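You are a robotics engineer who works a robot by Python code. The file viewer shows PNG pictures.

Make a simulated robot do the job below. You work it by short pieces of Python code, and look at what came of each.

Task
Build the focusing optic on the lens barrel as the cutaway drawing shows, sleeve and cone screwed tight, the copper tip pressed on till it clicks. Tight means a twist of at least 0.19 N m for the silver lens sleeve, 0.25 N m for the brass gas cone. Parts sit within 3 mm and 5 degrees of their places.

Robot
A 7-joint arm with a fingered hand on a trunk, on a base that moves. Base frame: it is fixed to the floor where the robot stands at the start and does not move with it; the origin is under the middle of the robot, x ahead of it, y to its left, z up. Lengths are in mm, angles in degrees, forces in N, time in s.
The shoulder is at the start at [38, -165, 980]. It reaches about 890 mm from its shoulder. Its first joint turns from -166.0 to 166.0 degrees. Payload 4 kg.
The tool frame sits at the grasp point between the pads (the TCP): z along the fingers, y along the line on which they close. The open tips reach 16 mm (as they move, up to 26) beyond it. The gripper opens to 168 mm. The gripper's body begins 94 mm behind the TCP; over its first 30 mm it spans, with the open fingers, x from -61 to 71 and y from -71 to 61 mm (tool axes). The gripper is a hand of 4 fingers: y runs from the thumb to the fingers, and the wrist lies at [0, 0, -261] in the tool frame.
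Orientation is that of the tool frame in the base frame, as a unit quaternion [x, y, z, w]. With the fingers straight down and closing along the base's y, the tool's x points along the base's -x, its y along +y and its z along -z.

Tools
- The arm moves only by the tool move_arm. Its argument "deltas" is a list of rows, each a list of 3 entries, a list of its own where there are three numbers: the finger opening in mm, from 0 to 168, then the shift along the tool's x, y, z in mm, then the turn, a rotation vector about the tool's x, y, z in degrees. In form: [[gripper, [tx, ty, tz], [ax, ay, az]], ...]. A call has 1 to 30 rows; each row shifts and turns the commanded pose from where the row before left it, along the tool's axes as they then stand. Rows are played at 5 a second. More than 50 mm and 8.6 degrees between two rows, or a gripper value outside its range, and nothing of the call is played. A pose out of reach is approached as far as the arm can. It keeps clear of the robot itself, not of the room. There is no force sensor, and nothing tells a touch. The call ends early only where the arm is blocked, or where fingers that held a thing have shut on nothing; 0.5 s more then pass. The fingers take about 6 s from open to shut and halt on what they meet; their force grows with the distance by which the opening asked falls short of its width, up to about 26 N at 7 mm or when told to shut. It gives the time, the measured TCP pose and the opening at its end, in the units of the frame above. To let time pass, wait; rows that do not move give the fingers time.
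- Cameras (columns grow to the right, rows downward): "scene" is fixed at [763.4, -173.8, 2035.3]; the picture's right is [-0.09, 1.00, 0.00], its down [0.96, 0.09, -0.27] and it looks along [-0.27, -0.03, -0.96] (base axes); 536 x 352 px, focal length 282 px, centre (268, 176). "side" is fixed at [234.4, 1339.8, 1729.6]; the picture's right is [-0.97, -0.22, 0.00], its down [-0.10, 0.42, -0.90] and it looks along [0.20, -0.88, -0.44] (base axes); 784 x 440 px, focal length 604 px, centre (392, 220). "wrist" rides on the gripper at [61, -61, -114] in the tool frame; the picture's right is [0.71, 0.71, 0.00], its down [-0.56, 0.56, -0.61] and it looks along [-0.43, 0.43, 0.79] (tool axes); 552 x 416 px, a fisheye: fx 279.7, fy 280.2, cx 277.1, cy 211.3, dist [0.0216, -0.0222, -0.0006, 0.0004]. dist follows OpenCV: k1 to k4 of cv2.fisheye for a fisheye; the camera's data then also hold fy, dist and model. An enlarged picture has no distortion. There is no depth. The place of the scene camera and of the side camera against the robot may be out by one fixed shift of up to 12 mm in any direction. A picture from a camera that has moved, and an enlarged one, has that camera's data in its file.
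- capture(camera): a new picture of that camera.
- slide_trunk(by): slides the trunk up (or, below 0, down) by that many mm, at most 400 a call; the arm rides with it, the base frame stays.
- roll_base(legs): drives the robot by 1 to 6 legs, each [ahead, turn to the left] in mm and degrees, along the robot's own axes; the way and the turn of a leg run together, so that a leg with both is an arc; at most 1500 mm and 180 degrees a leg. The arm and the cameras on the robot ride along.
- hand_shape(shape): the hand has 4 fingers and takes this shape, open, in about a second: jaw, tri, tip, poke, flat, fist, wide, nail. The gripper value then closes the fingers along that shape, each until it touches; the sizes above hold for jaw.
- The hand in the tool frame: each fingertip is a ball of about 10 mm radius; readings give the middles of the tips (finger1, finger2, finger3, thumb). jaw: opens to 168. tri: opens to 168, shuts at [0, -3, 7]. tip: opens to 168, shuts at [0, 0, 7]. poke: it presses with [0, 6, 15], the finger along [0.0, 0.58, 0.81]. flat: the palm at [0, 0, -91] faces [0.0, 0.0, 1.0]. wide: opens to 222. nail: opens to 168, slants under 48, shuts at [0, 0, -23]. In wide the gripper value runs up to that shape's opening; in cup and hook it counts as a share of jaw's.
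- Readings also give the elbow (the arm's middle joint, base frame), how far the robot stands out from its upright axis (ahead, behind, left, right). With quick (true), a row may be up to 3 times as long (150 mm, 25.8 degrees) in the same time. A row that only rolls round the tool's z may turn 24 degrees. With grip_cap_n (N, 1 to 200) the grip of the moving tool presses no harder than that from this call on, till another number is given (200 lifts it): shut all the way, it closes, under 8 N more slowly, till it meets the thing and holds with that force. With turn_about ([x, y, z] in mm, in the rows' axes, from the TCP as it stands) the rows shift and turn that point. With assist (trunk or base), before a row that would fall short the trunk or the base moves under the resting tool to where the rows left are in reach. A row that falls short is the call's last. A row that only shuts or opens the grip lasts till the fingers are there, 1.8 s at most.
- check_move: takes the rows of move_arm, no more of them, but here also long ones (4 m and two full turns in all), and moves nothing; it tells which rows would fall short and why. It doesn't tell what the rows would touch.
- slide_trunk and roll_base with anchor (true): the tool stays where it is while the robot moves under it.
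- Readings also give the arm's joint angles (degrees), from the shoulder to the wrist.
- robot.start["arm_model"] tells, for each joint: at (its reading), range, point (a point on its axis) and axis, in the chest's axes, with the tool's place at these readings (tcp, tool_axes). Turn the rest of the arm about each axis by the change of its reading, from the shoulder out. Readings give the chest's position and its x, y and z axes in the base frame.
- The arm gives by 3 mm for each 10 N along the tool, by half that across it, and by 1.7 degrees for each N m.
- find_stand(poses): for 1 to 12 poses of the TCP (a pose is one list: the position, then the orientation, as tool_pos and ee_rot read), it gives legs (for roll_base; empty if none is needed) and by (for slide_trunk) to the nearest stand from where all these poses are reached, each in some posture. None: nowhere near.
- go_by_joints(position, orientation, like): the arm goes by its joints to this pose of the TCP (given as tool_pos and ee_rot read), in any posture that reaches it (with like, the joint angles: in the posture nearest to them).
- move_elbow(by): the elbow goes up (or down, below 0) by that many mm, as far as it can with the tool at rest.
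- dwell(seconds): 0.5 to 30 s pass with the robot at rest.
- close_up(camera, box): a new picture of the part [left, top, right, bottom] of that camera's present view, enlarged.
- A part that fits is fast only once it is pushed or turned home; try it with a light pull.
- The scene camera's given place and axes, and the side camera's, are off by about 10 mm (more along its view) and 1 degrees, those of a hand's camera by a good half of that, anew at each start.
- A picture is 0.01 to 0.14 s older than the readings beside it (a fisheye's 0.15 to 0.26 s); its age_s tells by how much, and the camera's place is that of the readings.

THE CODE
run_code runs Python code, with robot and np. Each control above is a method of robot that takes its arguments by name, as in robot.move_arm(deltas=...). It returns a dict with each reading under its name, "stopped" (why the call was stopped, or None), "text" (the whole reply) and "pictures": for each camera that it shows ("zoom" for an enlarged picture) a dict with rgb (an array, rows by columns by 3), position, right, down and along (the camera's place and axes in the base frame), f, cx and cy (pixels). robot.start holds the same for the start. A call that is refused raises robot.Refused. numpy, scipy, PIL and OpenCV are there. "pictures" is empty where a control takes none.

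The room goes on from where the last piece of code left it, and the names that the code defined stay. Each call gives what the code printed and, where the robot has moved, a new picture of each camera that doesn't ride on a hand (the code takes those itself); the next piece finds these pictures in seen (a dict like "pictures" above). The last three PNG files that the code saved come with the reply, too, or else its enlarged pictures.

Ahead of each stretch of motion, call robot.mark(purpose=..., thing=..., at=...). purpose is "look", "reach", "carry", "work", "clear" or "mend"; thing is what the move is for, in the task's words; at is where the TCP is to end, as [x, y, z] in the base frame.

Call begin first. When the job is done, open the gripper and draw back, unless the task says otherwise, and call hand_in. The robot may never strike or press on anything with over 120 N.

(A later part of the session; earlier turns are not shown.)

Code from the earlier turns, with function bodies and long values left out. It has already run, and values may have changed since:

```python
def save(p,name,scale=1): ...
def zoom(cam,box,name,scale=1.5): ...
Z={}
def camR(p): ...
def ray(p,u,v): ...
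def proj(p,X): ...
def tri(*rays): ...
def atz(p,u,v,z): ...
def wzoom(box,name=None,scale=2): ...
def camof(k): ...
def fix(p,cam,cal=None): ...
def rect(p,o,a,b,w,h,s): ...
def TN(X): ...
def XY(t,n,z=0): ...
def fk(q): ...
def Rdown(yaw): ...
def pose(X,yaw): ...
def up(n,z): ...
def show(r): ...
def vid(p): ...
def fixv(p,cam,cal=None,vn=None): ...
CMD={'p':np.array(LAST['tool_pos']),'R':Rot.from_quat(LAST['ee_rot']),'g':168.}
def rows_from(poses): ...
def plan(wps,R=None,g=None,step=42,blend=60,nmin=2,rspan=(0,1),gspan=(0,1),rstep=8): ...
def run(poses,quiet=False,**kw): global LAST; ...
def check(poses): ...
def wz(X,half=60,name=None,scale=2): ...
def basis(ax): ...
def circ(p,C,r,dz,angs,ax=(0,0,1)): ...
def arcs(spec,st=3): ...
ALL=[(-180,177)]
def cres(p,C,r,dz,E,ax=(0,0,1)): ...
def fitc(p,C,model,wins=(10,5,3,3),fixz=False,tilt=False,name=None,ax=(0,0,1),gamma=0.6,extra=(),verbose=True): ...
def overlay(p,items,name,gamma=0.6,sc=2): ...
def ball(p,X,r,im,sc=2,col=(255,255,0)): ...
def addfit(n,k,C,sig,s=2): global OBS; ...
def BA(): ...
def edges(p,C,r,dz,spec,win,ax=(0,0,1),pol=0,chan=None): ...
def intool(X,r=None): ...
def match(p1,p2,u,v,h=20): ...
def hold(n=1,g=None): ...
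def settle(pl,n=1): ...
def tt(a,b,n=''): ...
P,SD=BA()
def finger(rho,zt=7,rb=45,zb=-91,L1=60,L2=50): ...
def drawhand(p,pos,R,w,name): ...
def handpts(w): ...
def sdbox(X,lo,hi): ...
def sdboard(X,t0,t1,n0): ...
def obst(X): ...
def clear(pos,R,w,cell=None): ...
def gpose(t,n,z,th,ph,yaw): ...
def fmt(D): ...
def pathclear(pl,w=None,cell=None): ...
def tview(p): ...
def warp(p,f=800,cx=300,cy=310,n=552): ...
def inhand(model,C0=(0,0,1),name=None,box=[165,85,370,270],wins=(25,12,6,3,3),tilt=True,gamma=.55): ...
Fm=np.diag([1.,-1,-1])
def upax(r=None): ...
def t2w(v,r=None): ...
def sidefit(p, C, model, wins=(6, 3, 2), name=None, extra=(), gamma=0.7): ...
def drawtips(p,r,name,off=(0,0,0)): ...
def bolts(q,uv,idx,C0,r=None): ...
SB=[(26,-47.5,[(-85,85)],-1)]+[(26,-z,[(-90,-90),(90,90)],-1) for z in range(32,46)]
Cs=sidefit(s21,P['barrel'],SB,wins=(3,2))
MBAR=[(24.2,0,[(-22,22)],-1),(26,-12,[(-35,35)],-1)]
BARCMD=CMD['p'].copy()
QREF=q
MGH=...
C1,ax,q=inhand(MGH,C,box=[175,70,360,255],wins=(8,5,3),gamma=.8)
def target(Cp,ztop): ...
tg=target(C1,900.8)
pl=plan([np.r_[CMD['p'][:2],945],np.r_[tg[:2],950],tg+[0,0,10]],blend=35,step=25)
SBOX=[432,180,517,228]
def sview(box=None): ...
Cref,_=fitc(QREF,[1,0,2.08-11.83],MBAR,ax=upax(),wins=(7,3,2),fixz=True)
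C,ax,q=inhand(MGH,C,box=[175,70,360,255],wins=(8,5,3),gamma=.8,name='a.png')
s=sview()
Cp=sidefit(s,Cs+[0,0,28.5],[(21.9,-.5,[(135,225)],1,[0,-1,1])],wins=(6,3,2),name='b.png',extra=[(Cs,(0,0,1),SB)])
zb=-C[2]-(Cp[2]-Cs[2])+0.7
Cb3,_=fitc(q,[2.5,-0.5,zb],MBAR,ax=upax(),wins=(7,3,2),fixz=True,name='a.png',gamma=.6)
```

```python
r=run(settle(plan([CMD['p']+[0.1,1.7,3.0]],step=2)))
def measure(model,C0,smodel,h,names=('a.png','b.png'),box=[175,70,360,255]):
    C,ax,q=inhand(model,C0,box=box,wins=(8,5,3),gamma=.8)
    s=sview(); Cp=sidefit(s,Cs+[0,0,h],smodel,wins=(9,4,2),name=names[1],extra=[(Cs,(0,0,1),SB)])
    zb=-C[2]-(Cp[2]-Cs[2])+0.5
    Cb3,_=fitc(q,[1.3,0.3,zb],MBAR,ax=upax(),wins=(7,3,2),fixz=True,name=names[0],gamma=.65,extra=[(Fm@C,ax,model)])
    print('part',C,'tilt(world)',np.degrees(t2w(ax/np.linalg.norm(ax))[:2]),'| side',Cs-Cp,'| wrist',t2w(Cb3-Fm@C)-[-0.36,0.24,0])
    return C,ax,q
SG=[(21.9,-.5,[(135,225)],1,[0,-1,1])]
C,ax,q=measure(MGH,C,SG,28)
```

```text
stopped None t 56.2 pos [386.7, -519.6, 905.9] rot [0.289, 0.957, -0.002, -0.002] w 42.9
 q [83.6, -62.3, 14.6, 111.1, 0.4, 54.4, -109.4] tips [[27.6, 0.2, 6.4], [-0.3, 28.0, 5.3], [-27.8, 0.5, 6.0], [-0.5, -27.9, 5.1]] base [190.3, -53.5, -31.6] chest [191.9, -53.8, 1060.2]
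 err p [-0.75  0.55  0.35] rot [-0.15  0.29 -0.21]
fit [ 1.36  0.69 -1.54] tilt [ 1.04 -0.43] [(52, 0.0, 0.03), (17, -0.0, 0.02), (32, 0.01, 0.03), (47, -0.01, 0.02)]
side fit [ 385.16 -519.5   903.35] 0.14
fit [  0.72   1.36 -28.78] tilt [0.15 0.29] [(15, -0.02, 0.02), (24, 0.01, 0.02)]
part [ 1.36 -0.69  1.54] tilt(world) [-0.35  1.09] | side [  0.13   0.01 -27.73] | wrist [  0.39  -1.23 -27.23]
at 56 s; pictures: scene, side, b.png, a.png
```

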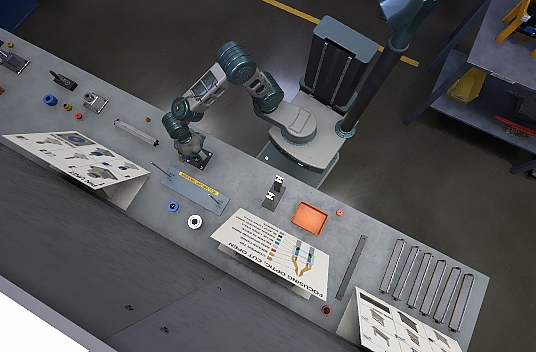

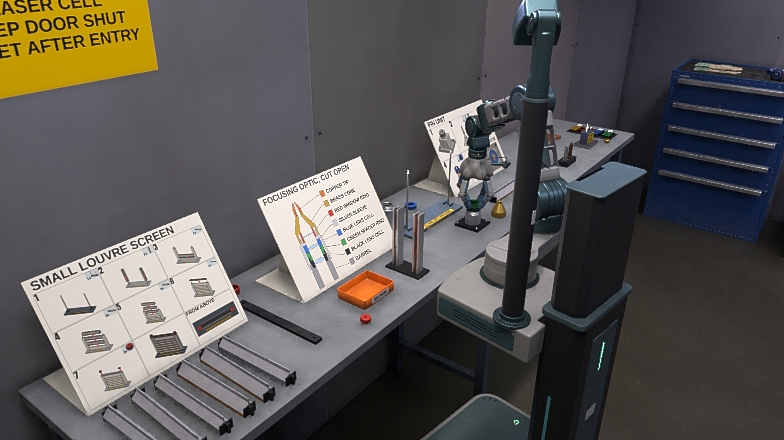

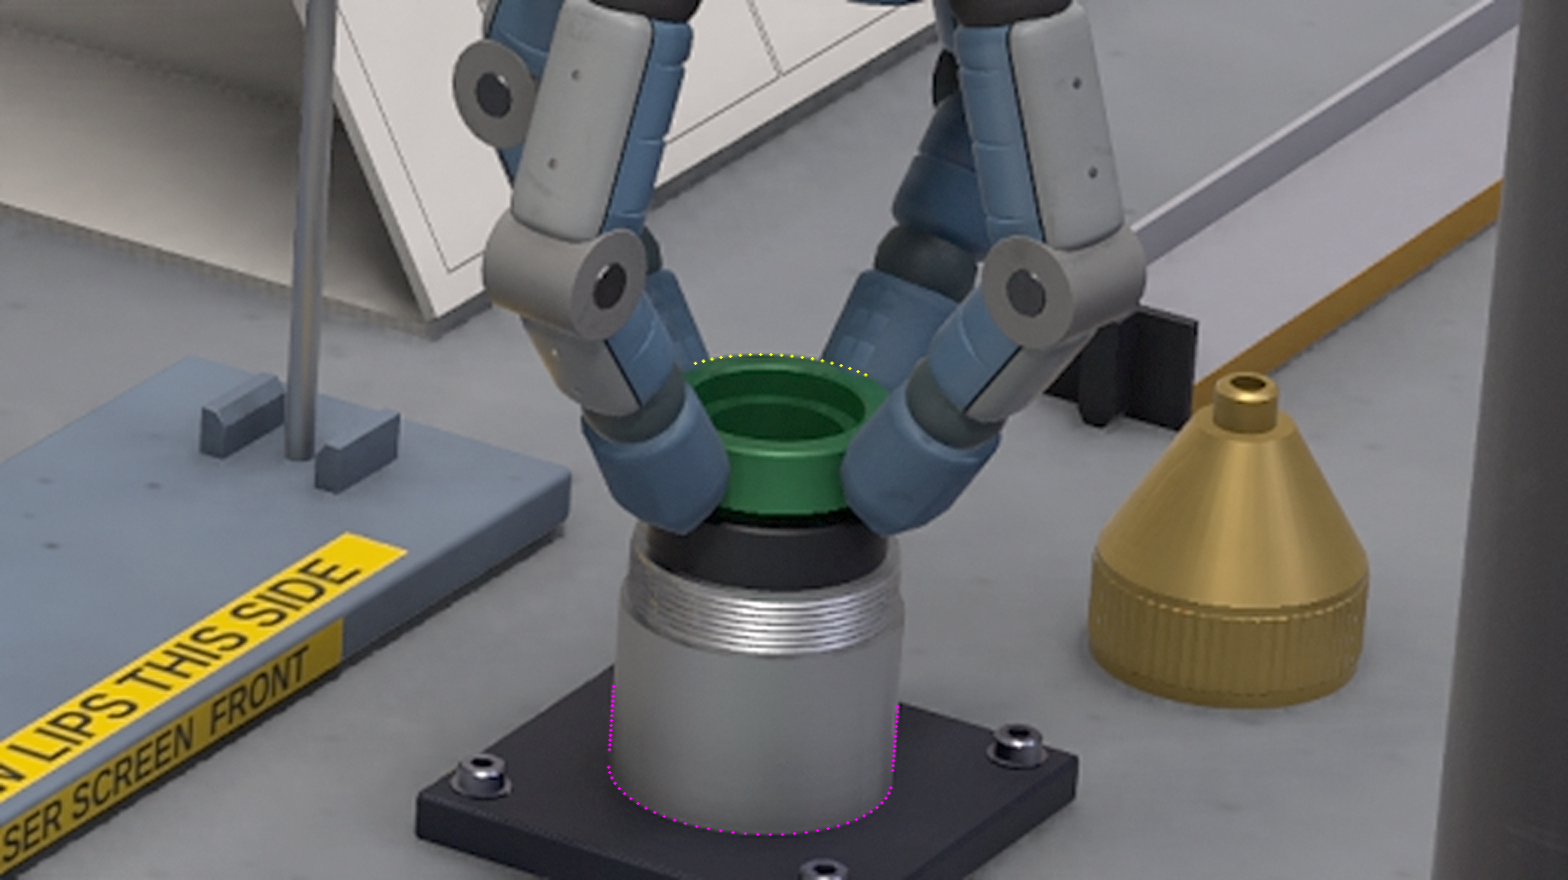

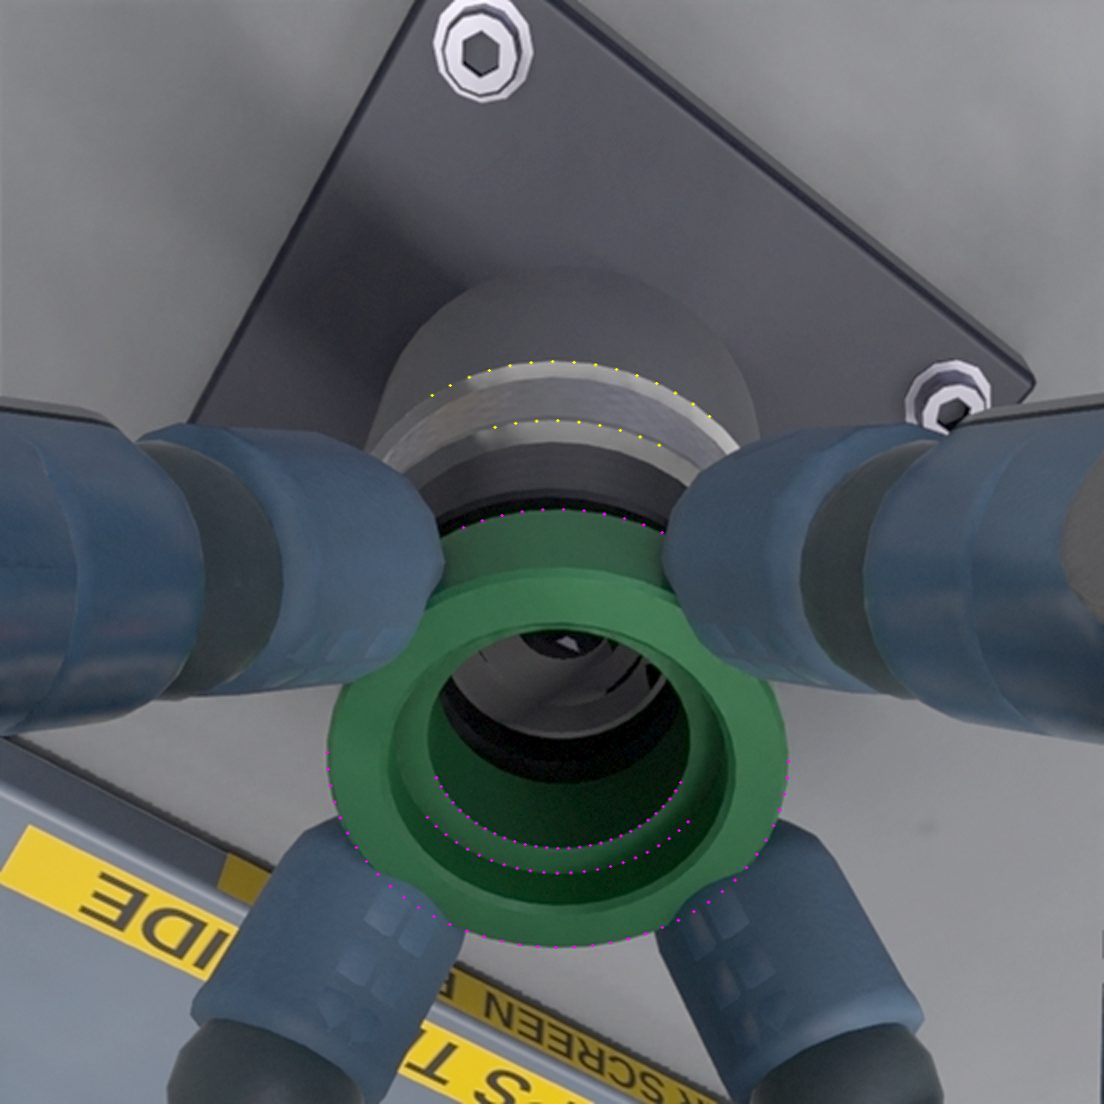

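```python
r=run(settle(plan([CMD['p']+[0,-0.6,-4.2]],step=2)))
C,ax,q=measure(MGH,C,SG,24)
```

```text
stopped None t 57.6 pos [386.5, -519.7, 902.3] rot [0.289, 0.957, -0.001, -0.001] w 42.9
 q [83.6, -62.1, 15.2, 111.1, 0.3, 53.7, -109.5] tips [[27.6, 0.1, 4.9], [-0.3, 28.0, 5.3], [-27.8, 0.5, 6.0], [-0.5, -27.9, 5.1]] base [190.3, -53.5, -31.6] chest [191.8, -53.6, 1060.3]
 err p [-0.95  1.05  0.95] rot [-0.08  0.14 -0.21]
fit [ 1.34  0.77 -1.34] tilt [0.76 0.12] [(52, 0.01, 0.04), (17, -0.0, 0.02), (34, 0.01, 0.03), (47, -0.02, 0.02)]
side fit [ 385.39 -519.48  899.63] 0.11
fit [  1.54   0.5  -24.85] tilt [0.08 0.14] [(14, -0.0, 0.03), (24, -0.01, 0.02)]
part [ 1.34 -0.77  1.34] tilt(world) [-0.55  0.4 ] | side [ -0.1   -0.01 -24.01] | wrist [  0.28   0.07 -23.51]
at 58 s; pictures: scene, side, b.png, a.png
```

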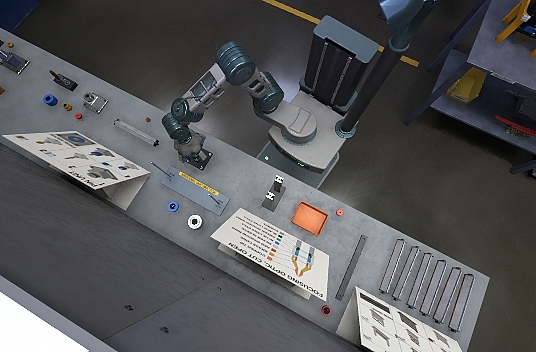

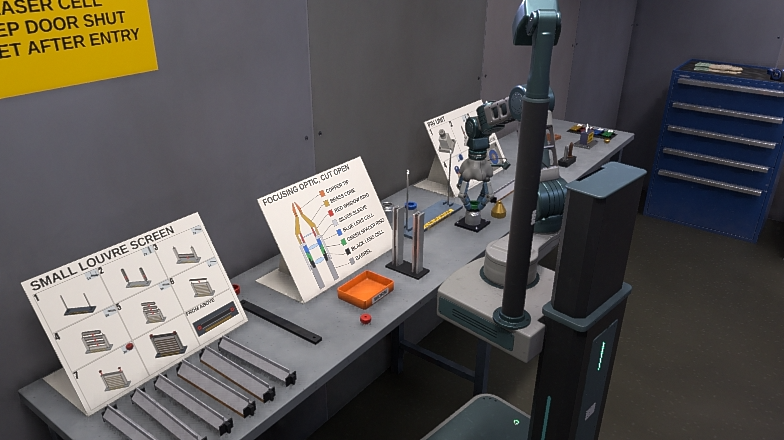

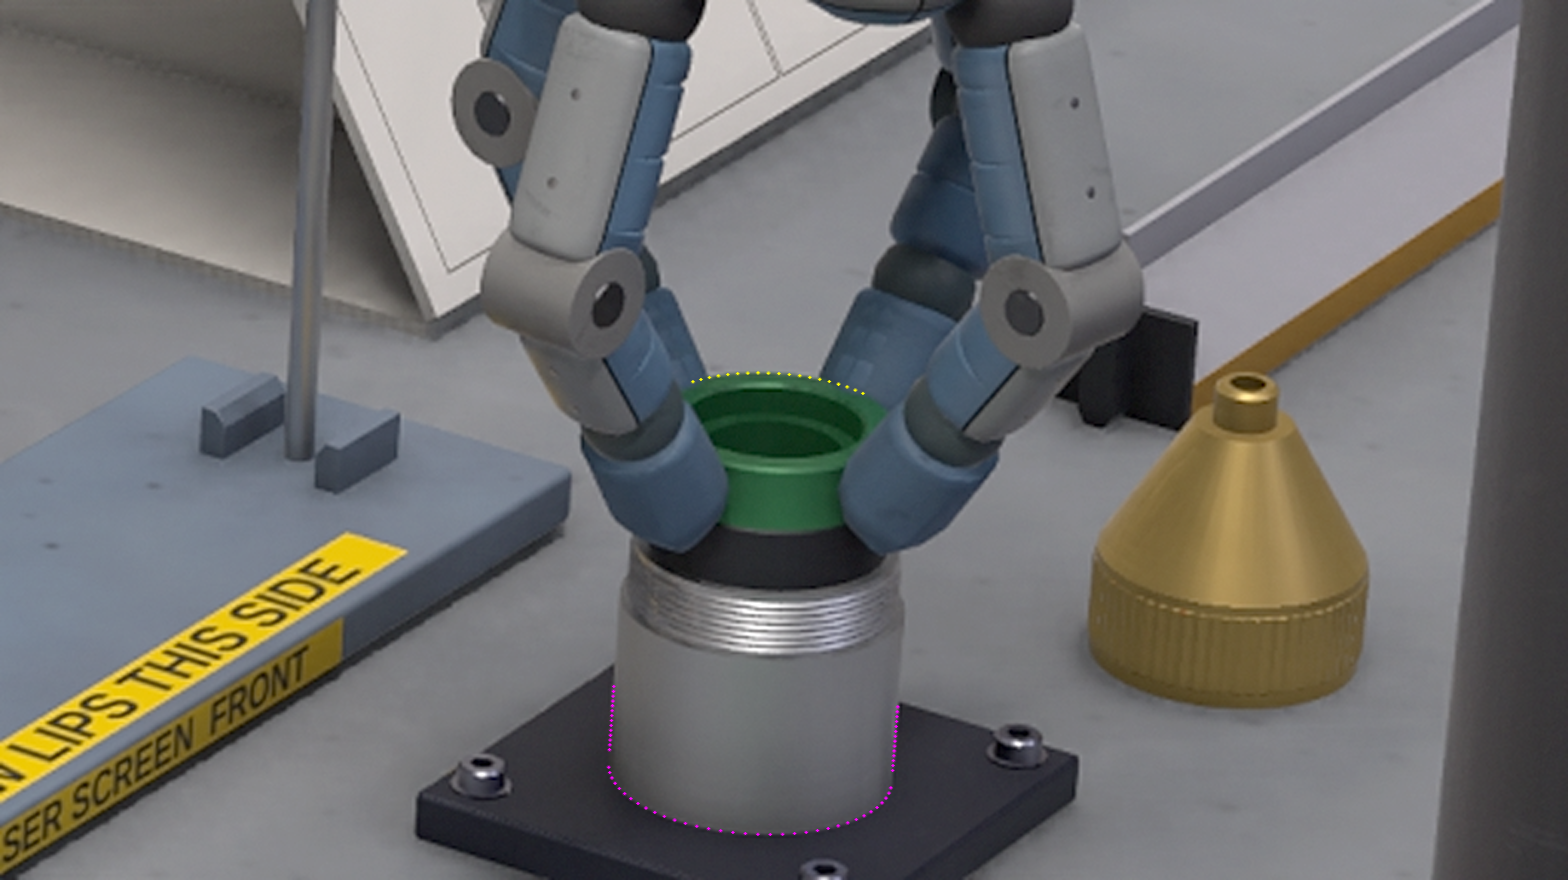

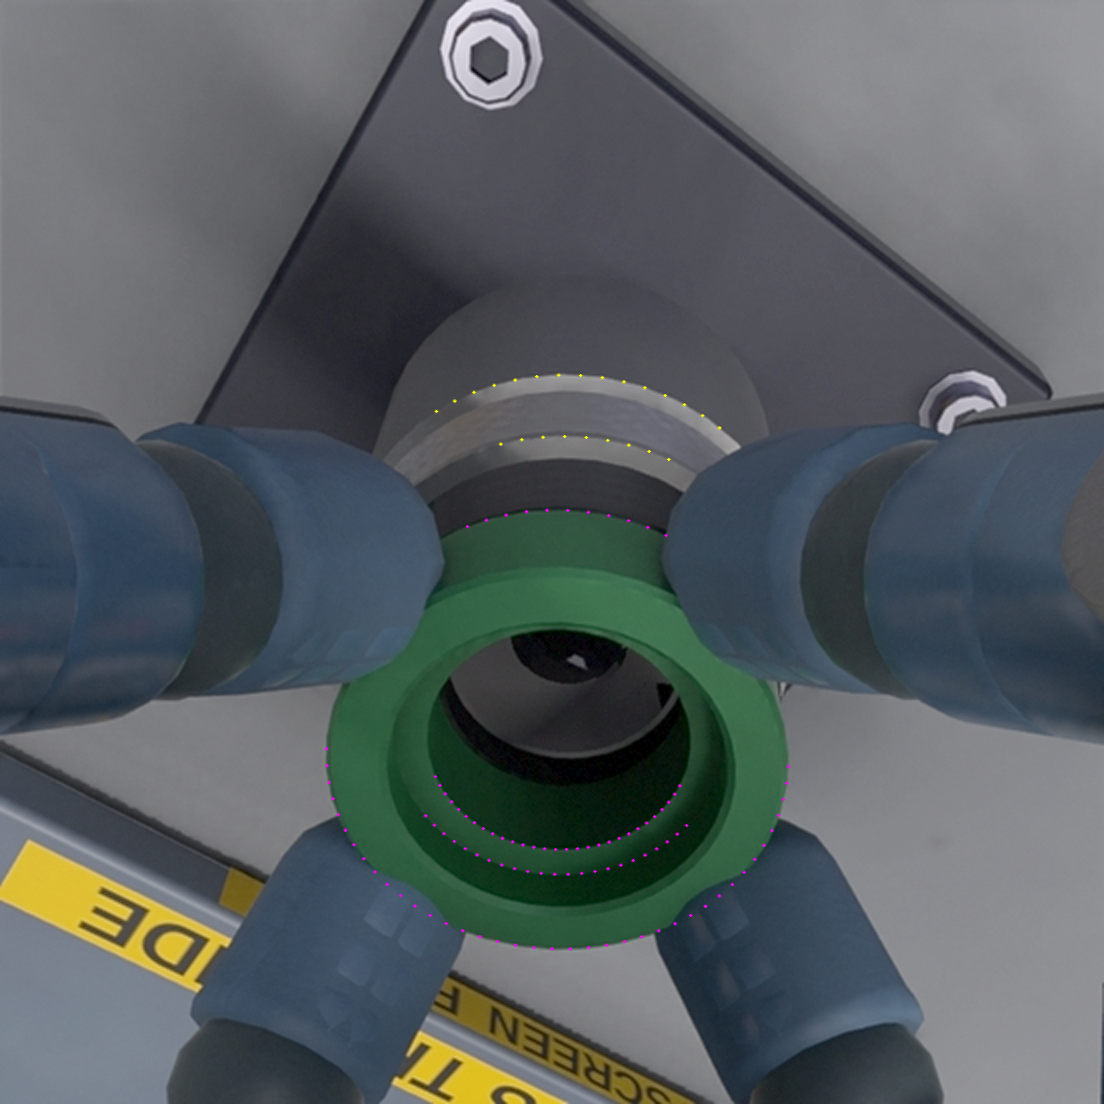

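```python
GREENCMD=CMD['p'].copy(); CG=C.copy(); print(GREENCMD)
print('pin board',TN(atz(fix(Z['t8'],'scene'),490/2,343/2,822)))
robot.mark(purpose='clear',thing='green spacer ring',at=[387,-520,940])
r=run(hold(1,g=60),quiet=True)
Bl=P['blue']+[1.2,-1.5,4.5]
pl=plan([CMD['p']+[0,0,45],XY(-275,690,945),XY(-290,803,925),Bl+[0,0,24]],g=62,blend=45,step=34); pathclear(pl); check(pl)
robot.mark(purpose='reach',thing='blue lens cell',at=Bl.round().tolist())
r=run(settle(pl))
BCH=[0.7,0.3,-1]
MBL=[(21.9,-0.6,[(85,275)],1,BCH),(21.9,-11.7,[(-60,60)],1,BCH),(13,0,ALL,-1,BCH)]
C,ax,q=inhand(MBL,(0.7,0,25),box=[175,70,360,255],wins=(16,8,5,3),name='a.png',gamma=.8); print(C)
zoom('side',SBOX,'b.png',2);
```

```text
[ 387.45 -520.75  901.35]
pin board [-478.6  726.1  822. ]
 err p [-1.15  0.25 -0.25] rot [-0.08  0.14 -0.32]
{'table': 29.0, 'plate': 286.6, 'post2': 257.3, 'post1': 279.9, 'tray': 400.9, 'board': 154.9, 'louvre': 722.1, 'wall': 46.1, 'rod1': 61.4, 'rod2': 19.5}
12 every row is in reach
fingertips at the last pose, as now bent (base frame): [[584.0, -577.0, 857.0], [638.0, -566.0, 857.0], [649.0, -621.0, 857.0], [595.0, -632.0, 857.0]]
stopped None t 61.6 pos [615.3, -600.3, 863.1] rot [0.289, 0.957, -0.001, -0.001] w 61.4
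 q [52.4, -39.4, 48.8, 64.6, 0.6, 66.6, -101.3] tips [[40.0, 0.7, 7.5], [-0.1, 39.0, 7.0], [-40.6, -0.5, 7.0], [-0.5, -41.3, 6.9]] base [190.3, -53.5, -31.6] chest [191.9, -53.8, 1060.5]
 err p [-1.9  -0.39 -0.73] rot [-0.08  0.14 -0.21]
fit [  1.94  -0.91 -27.16] tilt [-0.78 -0.38] [(64, 0.06, 0.08), (41, 0.07, 0.07), (120, -0.08, 0.08)]
[ 1.94  0.91 27.16]
at 62 s; pictures: scene, side, a.png, b.png
```

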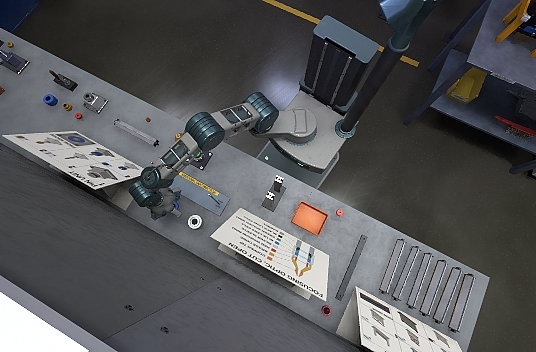

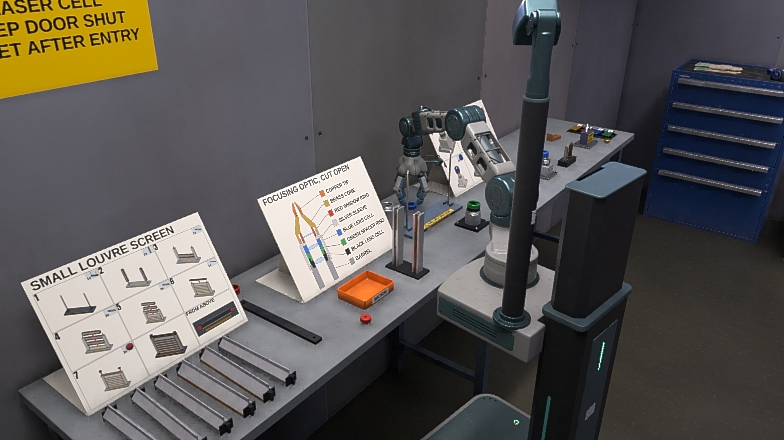

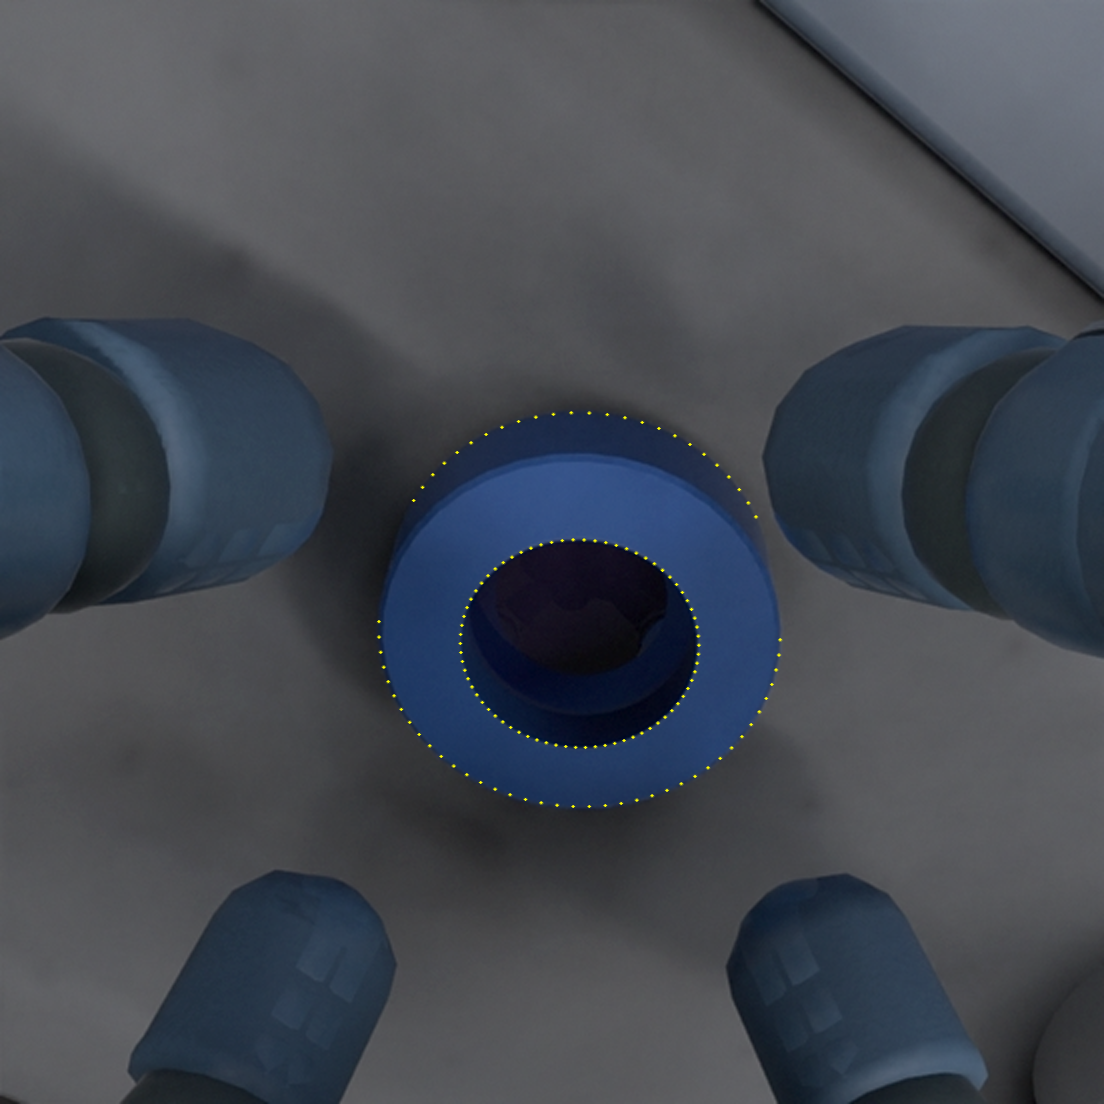

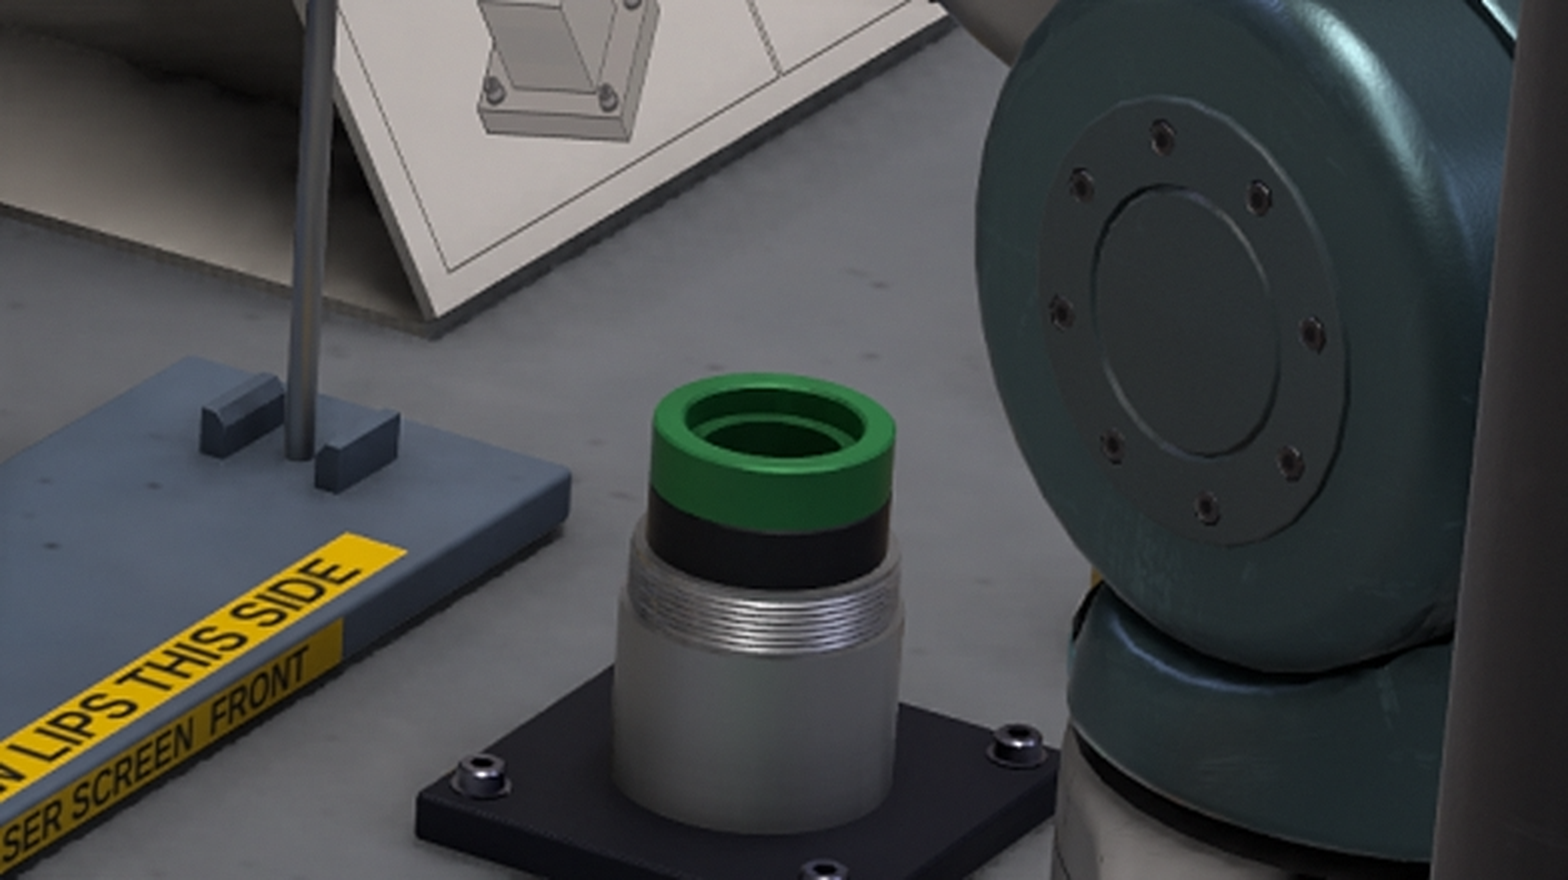

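```python
def toward(C,goal): return CMD['p']+CMD['R'].apply(np.array(C)-goal)
MBL=[(21.9,-0.6,[(85,275)],1,BCH),(21.9,-11.7,[(-60,60)],1,BCH),(12.9,0,ALL,-1,BCH)]
r=run(plan([toward(C,[1.0,-0.2,2.2])],g=54,step=11))
C,ax,q=inhand(MBL,(0.9,0,2),box=[175,70,360,255],wins=(12,8,5,3),gamma=.8); print(C)
assert 0.3<C[2]<3.3
r=run(hold(2,g=33))
MBH=[(21.9,-0.6,[(85,115),(160,200),(245,275)],1,BCH),(21.9,-11.7,[(-22,22)],1,BCH),(12.9,0,ALL,-1,BCH)]
C,ax,q=inhand(MBH,C,box=[175,70,360,255],wins=(12,8,5,3),name='a.png',gamma=.8); print(C)
robot.mark(purpose='carry',thing='blue lens cell',at=[387,-520,913])
r=run(plan([CMD['p']+[0,0,16]],step=8),quiet=True)
C1,ax,q=inhand(MBH,C,box=[175,70,360,255],wins=(8,5,3),gamma=.8,name='a.png'); print(C1)
```

```text
stopped None t 62.7 pos [614.8, -597.8, 839.5] rot [0.289, 0.957, -0.001, -0.001] w 52.2
 q [52.7, -39.9, 50.8, 66.3, 0.5, 63.0, -101.0] tips [[36.0, -0.1, 6.9], [-0.2, 35.8, 6.7], [-36.1, 0.1, 7.0], [0.4, -35.8, 7.3]] base [190.3, -53.5, -31.6] chest [191.9, -53.8, 1060.5]
 err p [-2.22  0.67  0.64] rot [-0.08  0.14 -0.21]
fit [ 0.62 -0.12 -4.69] tilt [-0.16  0.17] [(64, 0.02, 0.06), (40, 0.12, 0.14), (120, -0.04, 0.04)]
[0.62 0.12 4.69]
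Traceback (most recent call last):
  File "code56", line 6, in <module>
    assert 0.3<C[2]<3.3
           ^^^^^^^^^^^^
AssertionError
at 63 s; pictures: scene, side, 176_zoom.png
```

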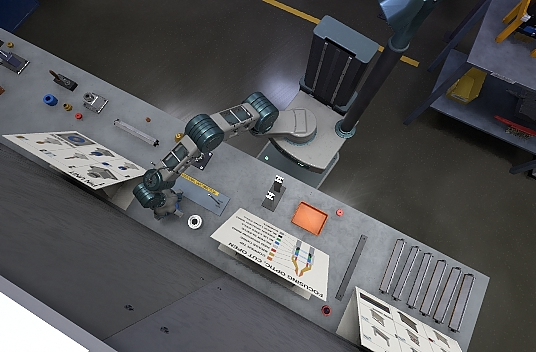

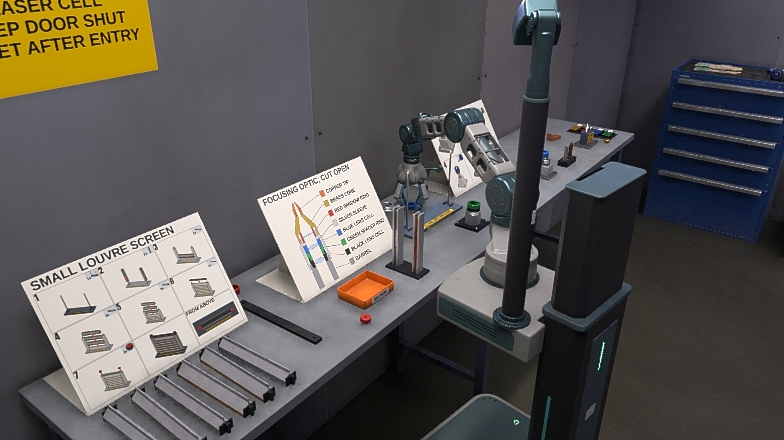

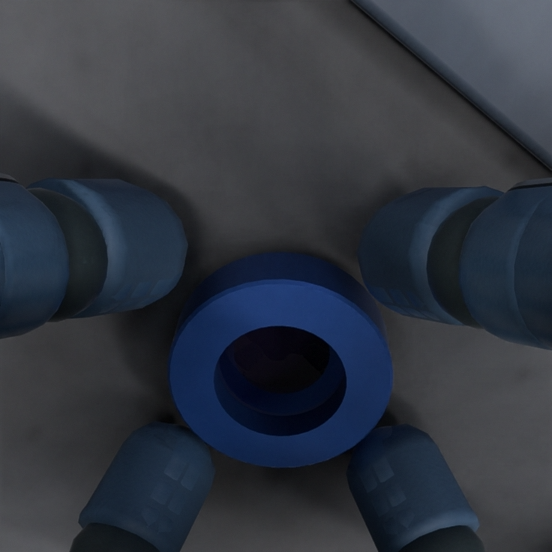

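```python
Co,_=fitc(q,Fm@C,MBL[:2],wins=(3,3),ax=upax()); print(Co)
dz=(C[2]-Co[2])/2-2.0
r=run(plan([CMD['p']+[0,0,-dz]],step=3),quiet=True)
C,ax,q=inhand(MBL,(0.9,0,2),box=[175,70,360,255],wins=(12,8,5,3),gamma=.8); print(C)
assert 0.3<C[2]<3.4
r=run(hold(2,g=33))
MBH=[(21.9,-0.6,[(85,115),(160,200),(245,275)],1,BCH),(21.9,-11.7,[(-22,22)],1,BCH),(12.85,0,ALL,-1,BCH)]
C,ax,q=inhand(MBH,C,box=[175,70,360,255],wins=(12,8,5,3),name='a.png',gamma=.8); print(C)
robot.mark(purpose='carry',thing='blue lens cell',at=[387,-520,913])
r=run(plan([CMD['p']+[0,0,16]],step=8),quiet=True)
C1,ax,q=inhand(MBH,C,box=[175,70,360,255],wins=(8,5,3),gamma=.8,name='a.png'); print(C1)
```

```text
fit [ 0.82  0.   -4.47] tilt [0.08 0.14] [(64, -0.02, 0.05), (39, 0.02, 0.05)]
[ 0.82  0.   -4.47]
 err p [-1.22  0.87  1.02] rot [-0.22  0.07 -0.21]
fit [ 0.74  0.17 -1.21] tilt [-0.35  0.19] [(64, 0.02, 0.05), (41, 0.1, 0.1), (120, -0.04, 0.04)]
[ 0.74 -0.17  1.21]
stopped None t 64.7 pos [616.5, -598.6, 837.2] rot [0.289, 0.957, -0.001, -0.001] w 40.1
 q [52.7, -39.8, 51.0, 66.3, 0.2, 62.8, -100.8] tips [[29.5, -0.3, 6.2], [-0.1, 28.8, 6.1], [-25.4, -0.7, 6.4], [-0.1, -28.0, 6.4]] base [190.3, -53.5, -31.6] chest [191.8, -53.6, 1060.5]
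 err p [-0.52 -0.13  0.92] rot [-0.08  0.14 -0.21]
fit [3.04 0.4  0.6 ] tilt [ 0.14 -0.96] [(36, -0.02, 0.04), (15, 0.12, 0.12), (120, -0.01, 0.02)]
[ 3.04 -0.4  -0.6 ]
 err p [-1.82  1.87  0.12] rot [-0.19  0.18 -0.32]
fit [3.11 0.51 0.74] tilt [ 0.1  -0.96] [(36, -0.02, 0.03), (15, 0.1, 0.1), (120, -0.01, 0.02)]
[ 3.11 -0.51 -0.74]
at 66 s; pictures: scene, side, a.png
```

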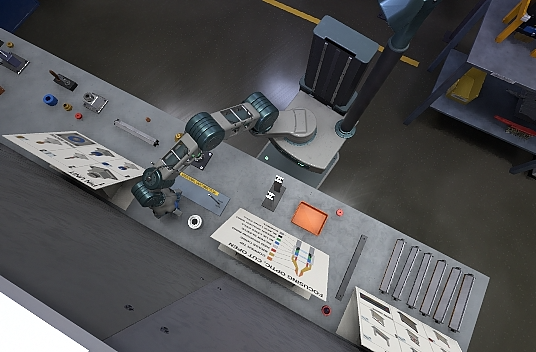

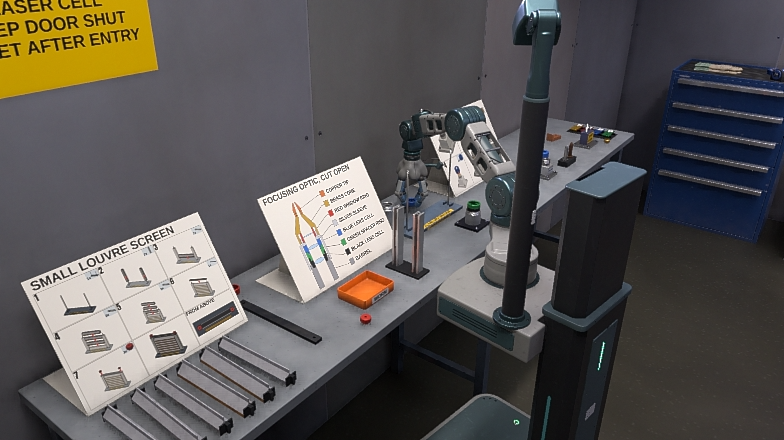

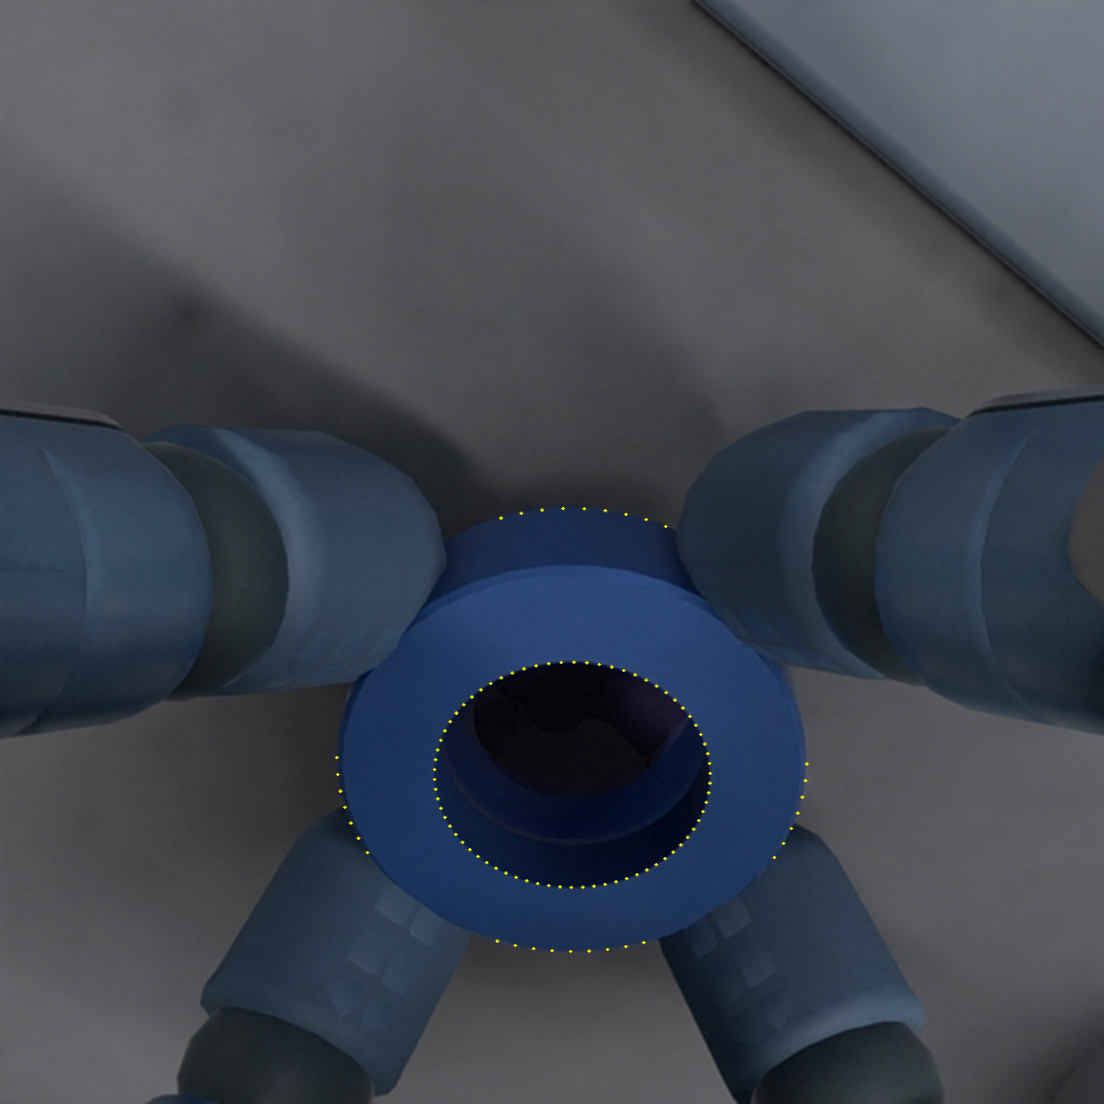

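```python
def target(Cp,ztop):
    d=CMD['R'].apply(np.array([Cp[0]-CG[0],Cp[1]-CG[1],0]))
    return np.array([GREENCMD[0]-d[0],GREENCMD[1]-d[1],ztop+Cp[2]])
tg=target(C1,912.5); print(tg)
pl=plan([XY(-290,803,935),XY(-275,690,955),np.r_[tg[:2],965],tg+[0,0,9.5]],blend=45,step=30); pathclear(pl,w=43)
r=run(settle(pl))
SBL=[(21.9,-.5,[(140,220)],1,[0,1,-1])]
C,ax,q=measure(MBH,C1,SBL,45.5)
```

```text
[ 388.79 -521.94  911.76]
{'table': 29.0, 'plate': 296.0, 'post2': 262.5, 'post1': 285.2, 'tray': 408.8, 'board': 161.2, 'louvre': 728.2, 'wall': 52.9, 'rod1': 66.9, 'rod2': 20.8}
stopped None t 69.2 pos [388.3, -522.0, 921.3] rot [0.288, 0.958, -0.001, 0.0] w 40.7
 q [80.8, -58.5, 12.5, 110.8, 0.3, 56.8, -110.4] tips [[29.5, -0.3, 6.2], [0.6, 28.1, 6.0], [-25.4, -0.7, 6.4], [-0.4, -26.2, 4.8]] base [190.3, -53.5, -31.6] chest [191.9, -53.8, 1060.6]
 err p [-0.49 -0.06  0.04] rot [-0.11  0.03 -0.06]
fit [3.01 0.48 0.64] tilt [ 0.15 -1.16] [(36, -0.05, 0.07), (15, 0.2, 0.2), (120, -0.01, 0.02)]
side fit [ 384.44 -519.56  921.26] 0.19
fit [  3.09  -1.16 -44.51] tilt [-0.03  0.11] [(15, -0.01, 0.02), (24, 0.01, 0.02)]
part [ 3.01 -0.48 -0.64] tilt(world) [0.55 1.15] | side [  0.85   0.07 -45.64] | wrist [  1.17   1.08 -45.15]
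at 69 s; pictures: scene, side, b.png, a.png
```

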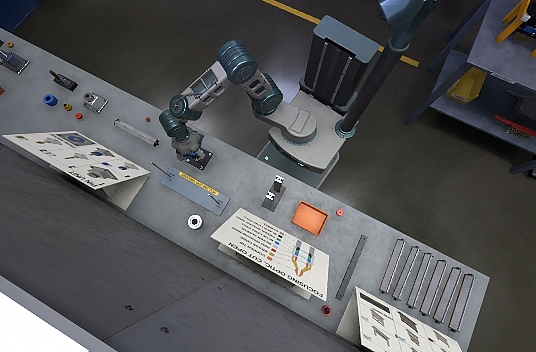

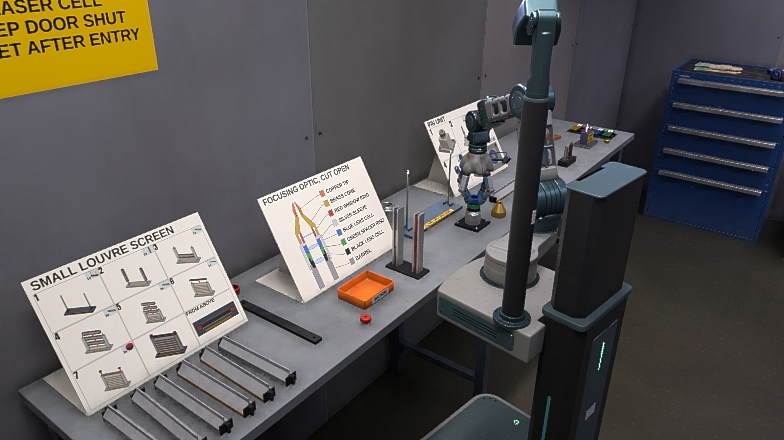

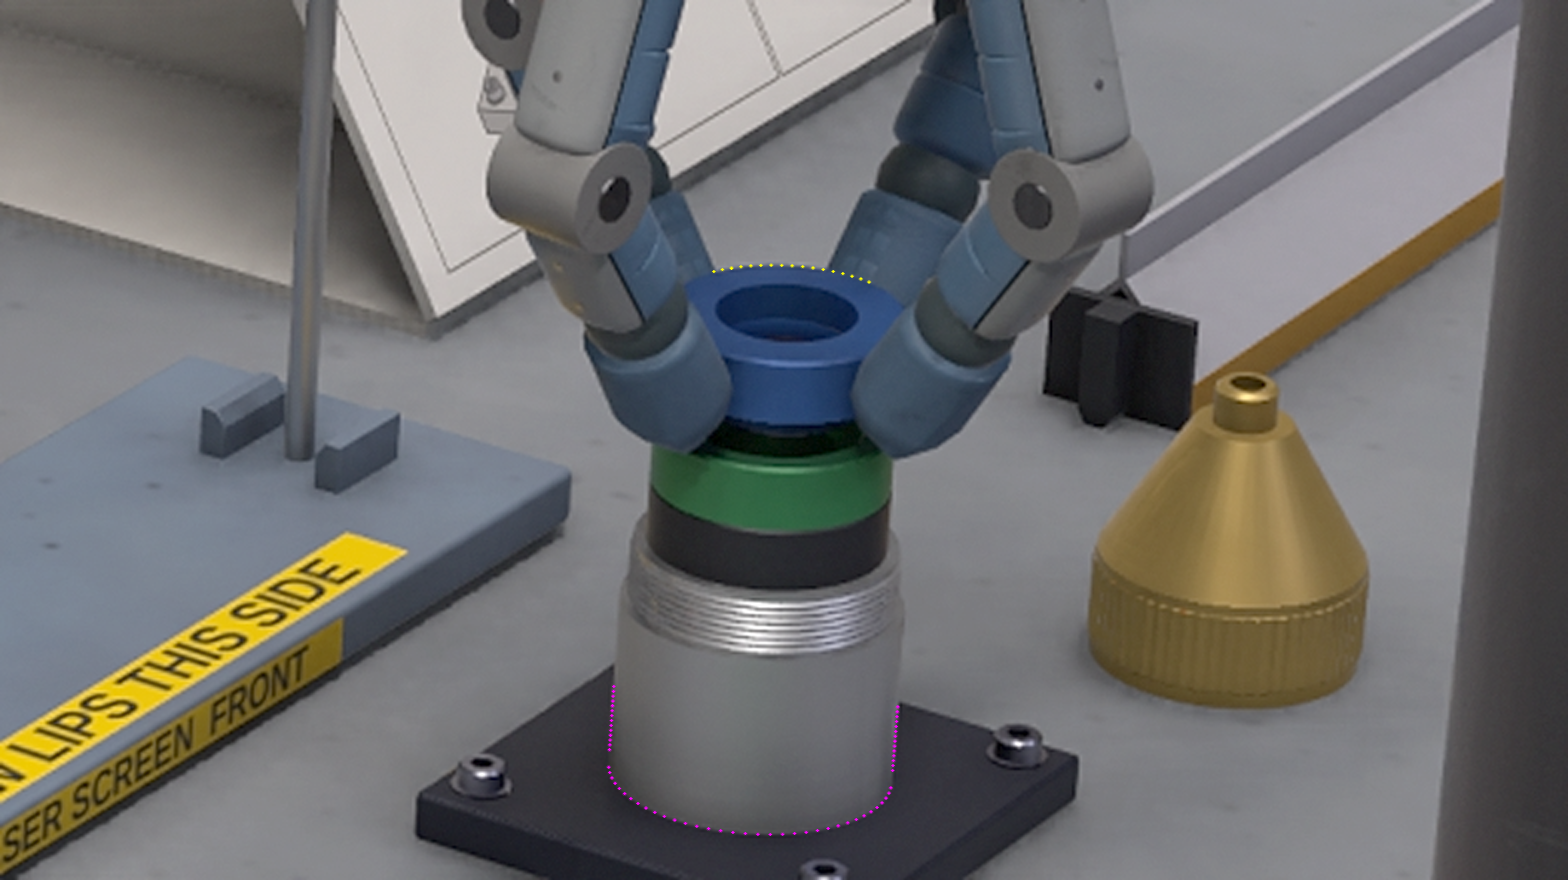

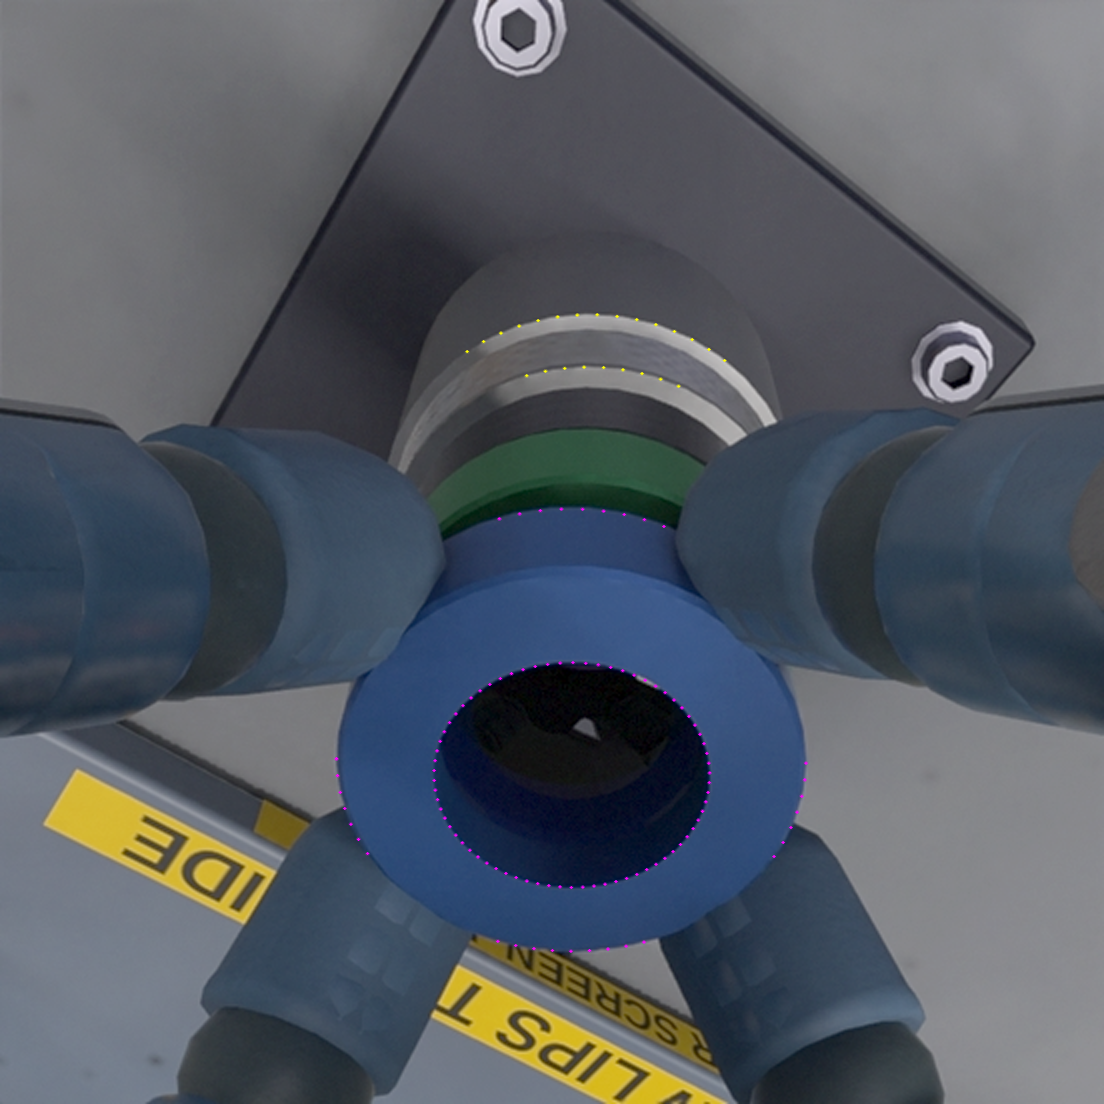

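```python
r=run(settle(plan([CMD['p']+[1.0,1.4,-3.2]],step=2.5)))
C,ax,q=measure(MBH,C,SBL,42.3)
```

```text
stopped None t 70.4 pos [387.8, -520.8, 919.7] rot [0.289, 0.957, -0.001, -0.002] w 40.8
 q [80.7, -58.7, 12.6, 111.3, 0.3, 56.2, -110.1] tips [[29.5, -0.3, 6.2], [0.6, 28.1, 6.0], [-25.4, -0.7, 6.4], [-0.4, -26.2, 4.8]] base [190.3, -53.5, -31.6] chest [191.9, -53.8, 1060.6]
 err p [-1.99 -0.26  1.64] rot [-0.04  0.25 -0.21]
fit [2.94 0.48 0.68] tilt [-0.04 -1.1 ] [(36, -0.04, 0.05), (15, 0.19, 0.19), (120, -0.0, 0.01)]
side fit [ 385.38 -519.48  917.47] 0.11
fit [ -0.19   2.8  -40.67] tilt [0.19 0.18] [(4, -0.1, 0.23), (9, -0.03, 0.24)]
part [ 2.94 -0.48 -0.68] tilt(world) [0.9  0.94] | side [ -0.09  -0.01 -41.85] | wrist [  1.49  -3.94 -41.35]
at 70 s; pictures: scene, side, b.png, a.png
```

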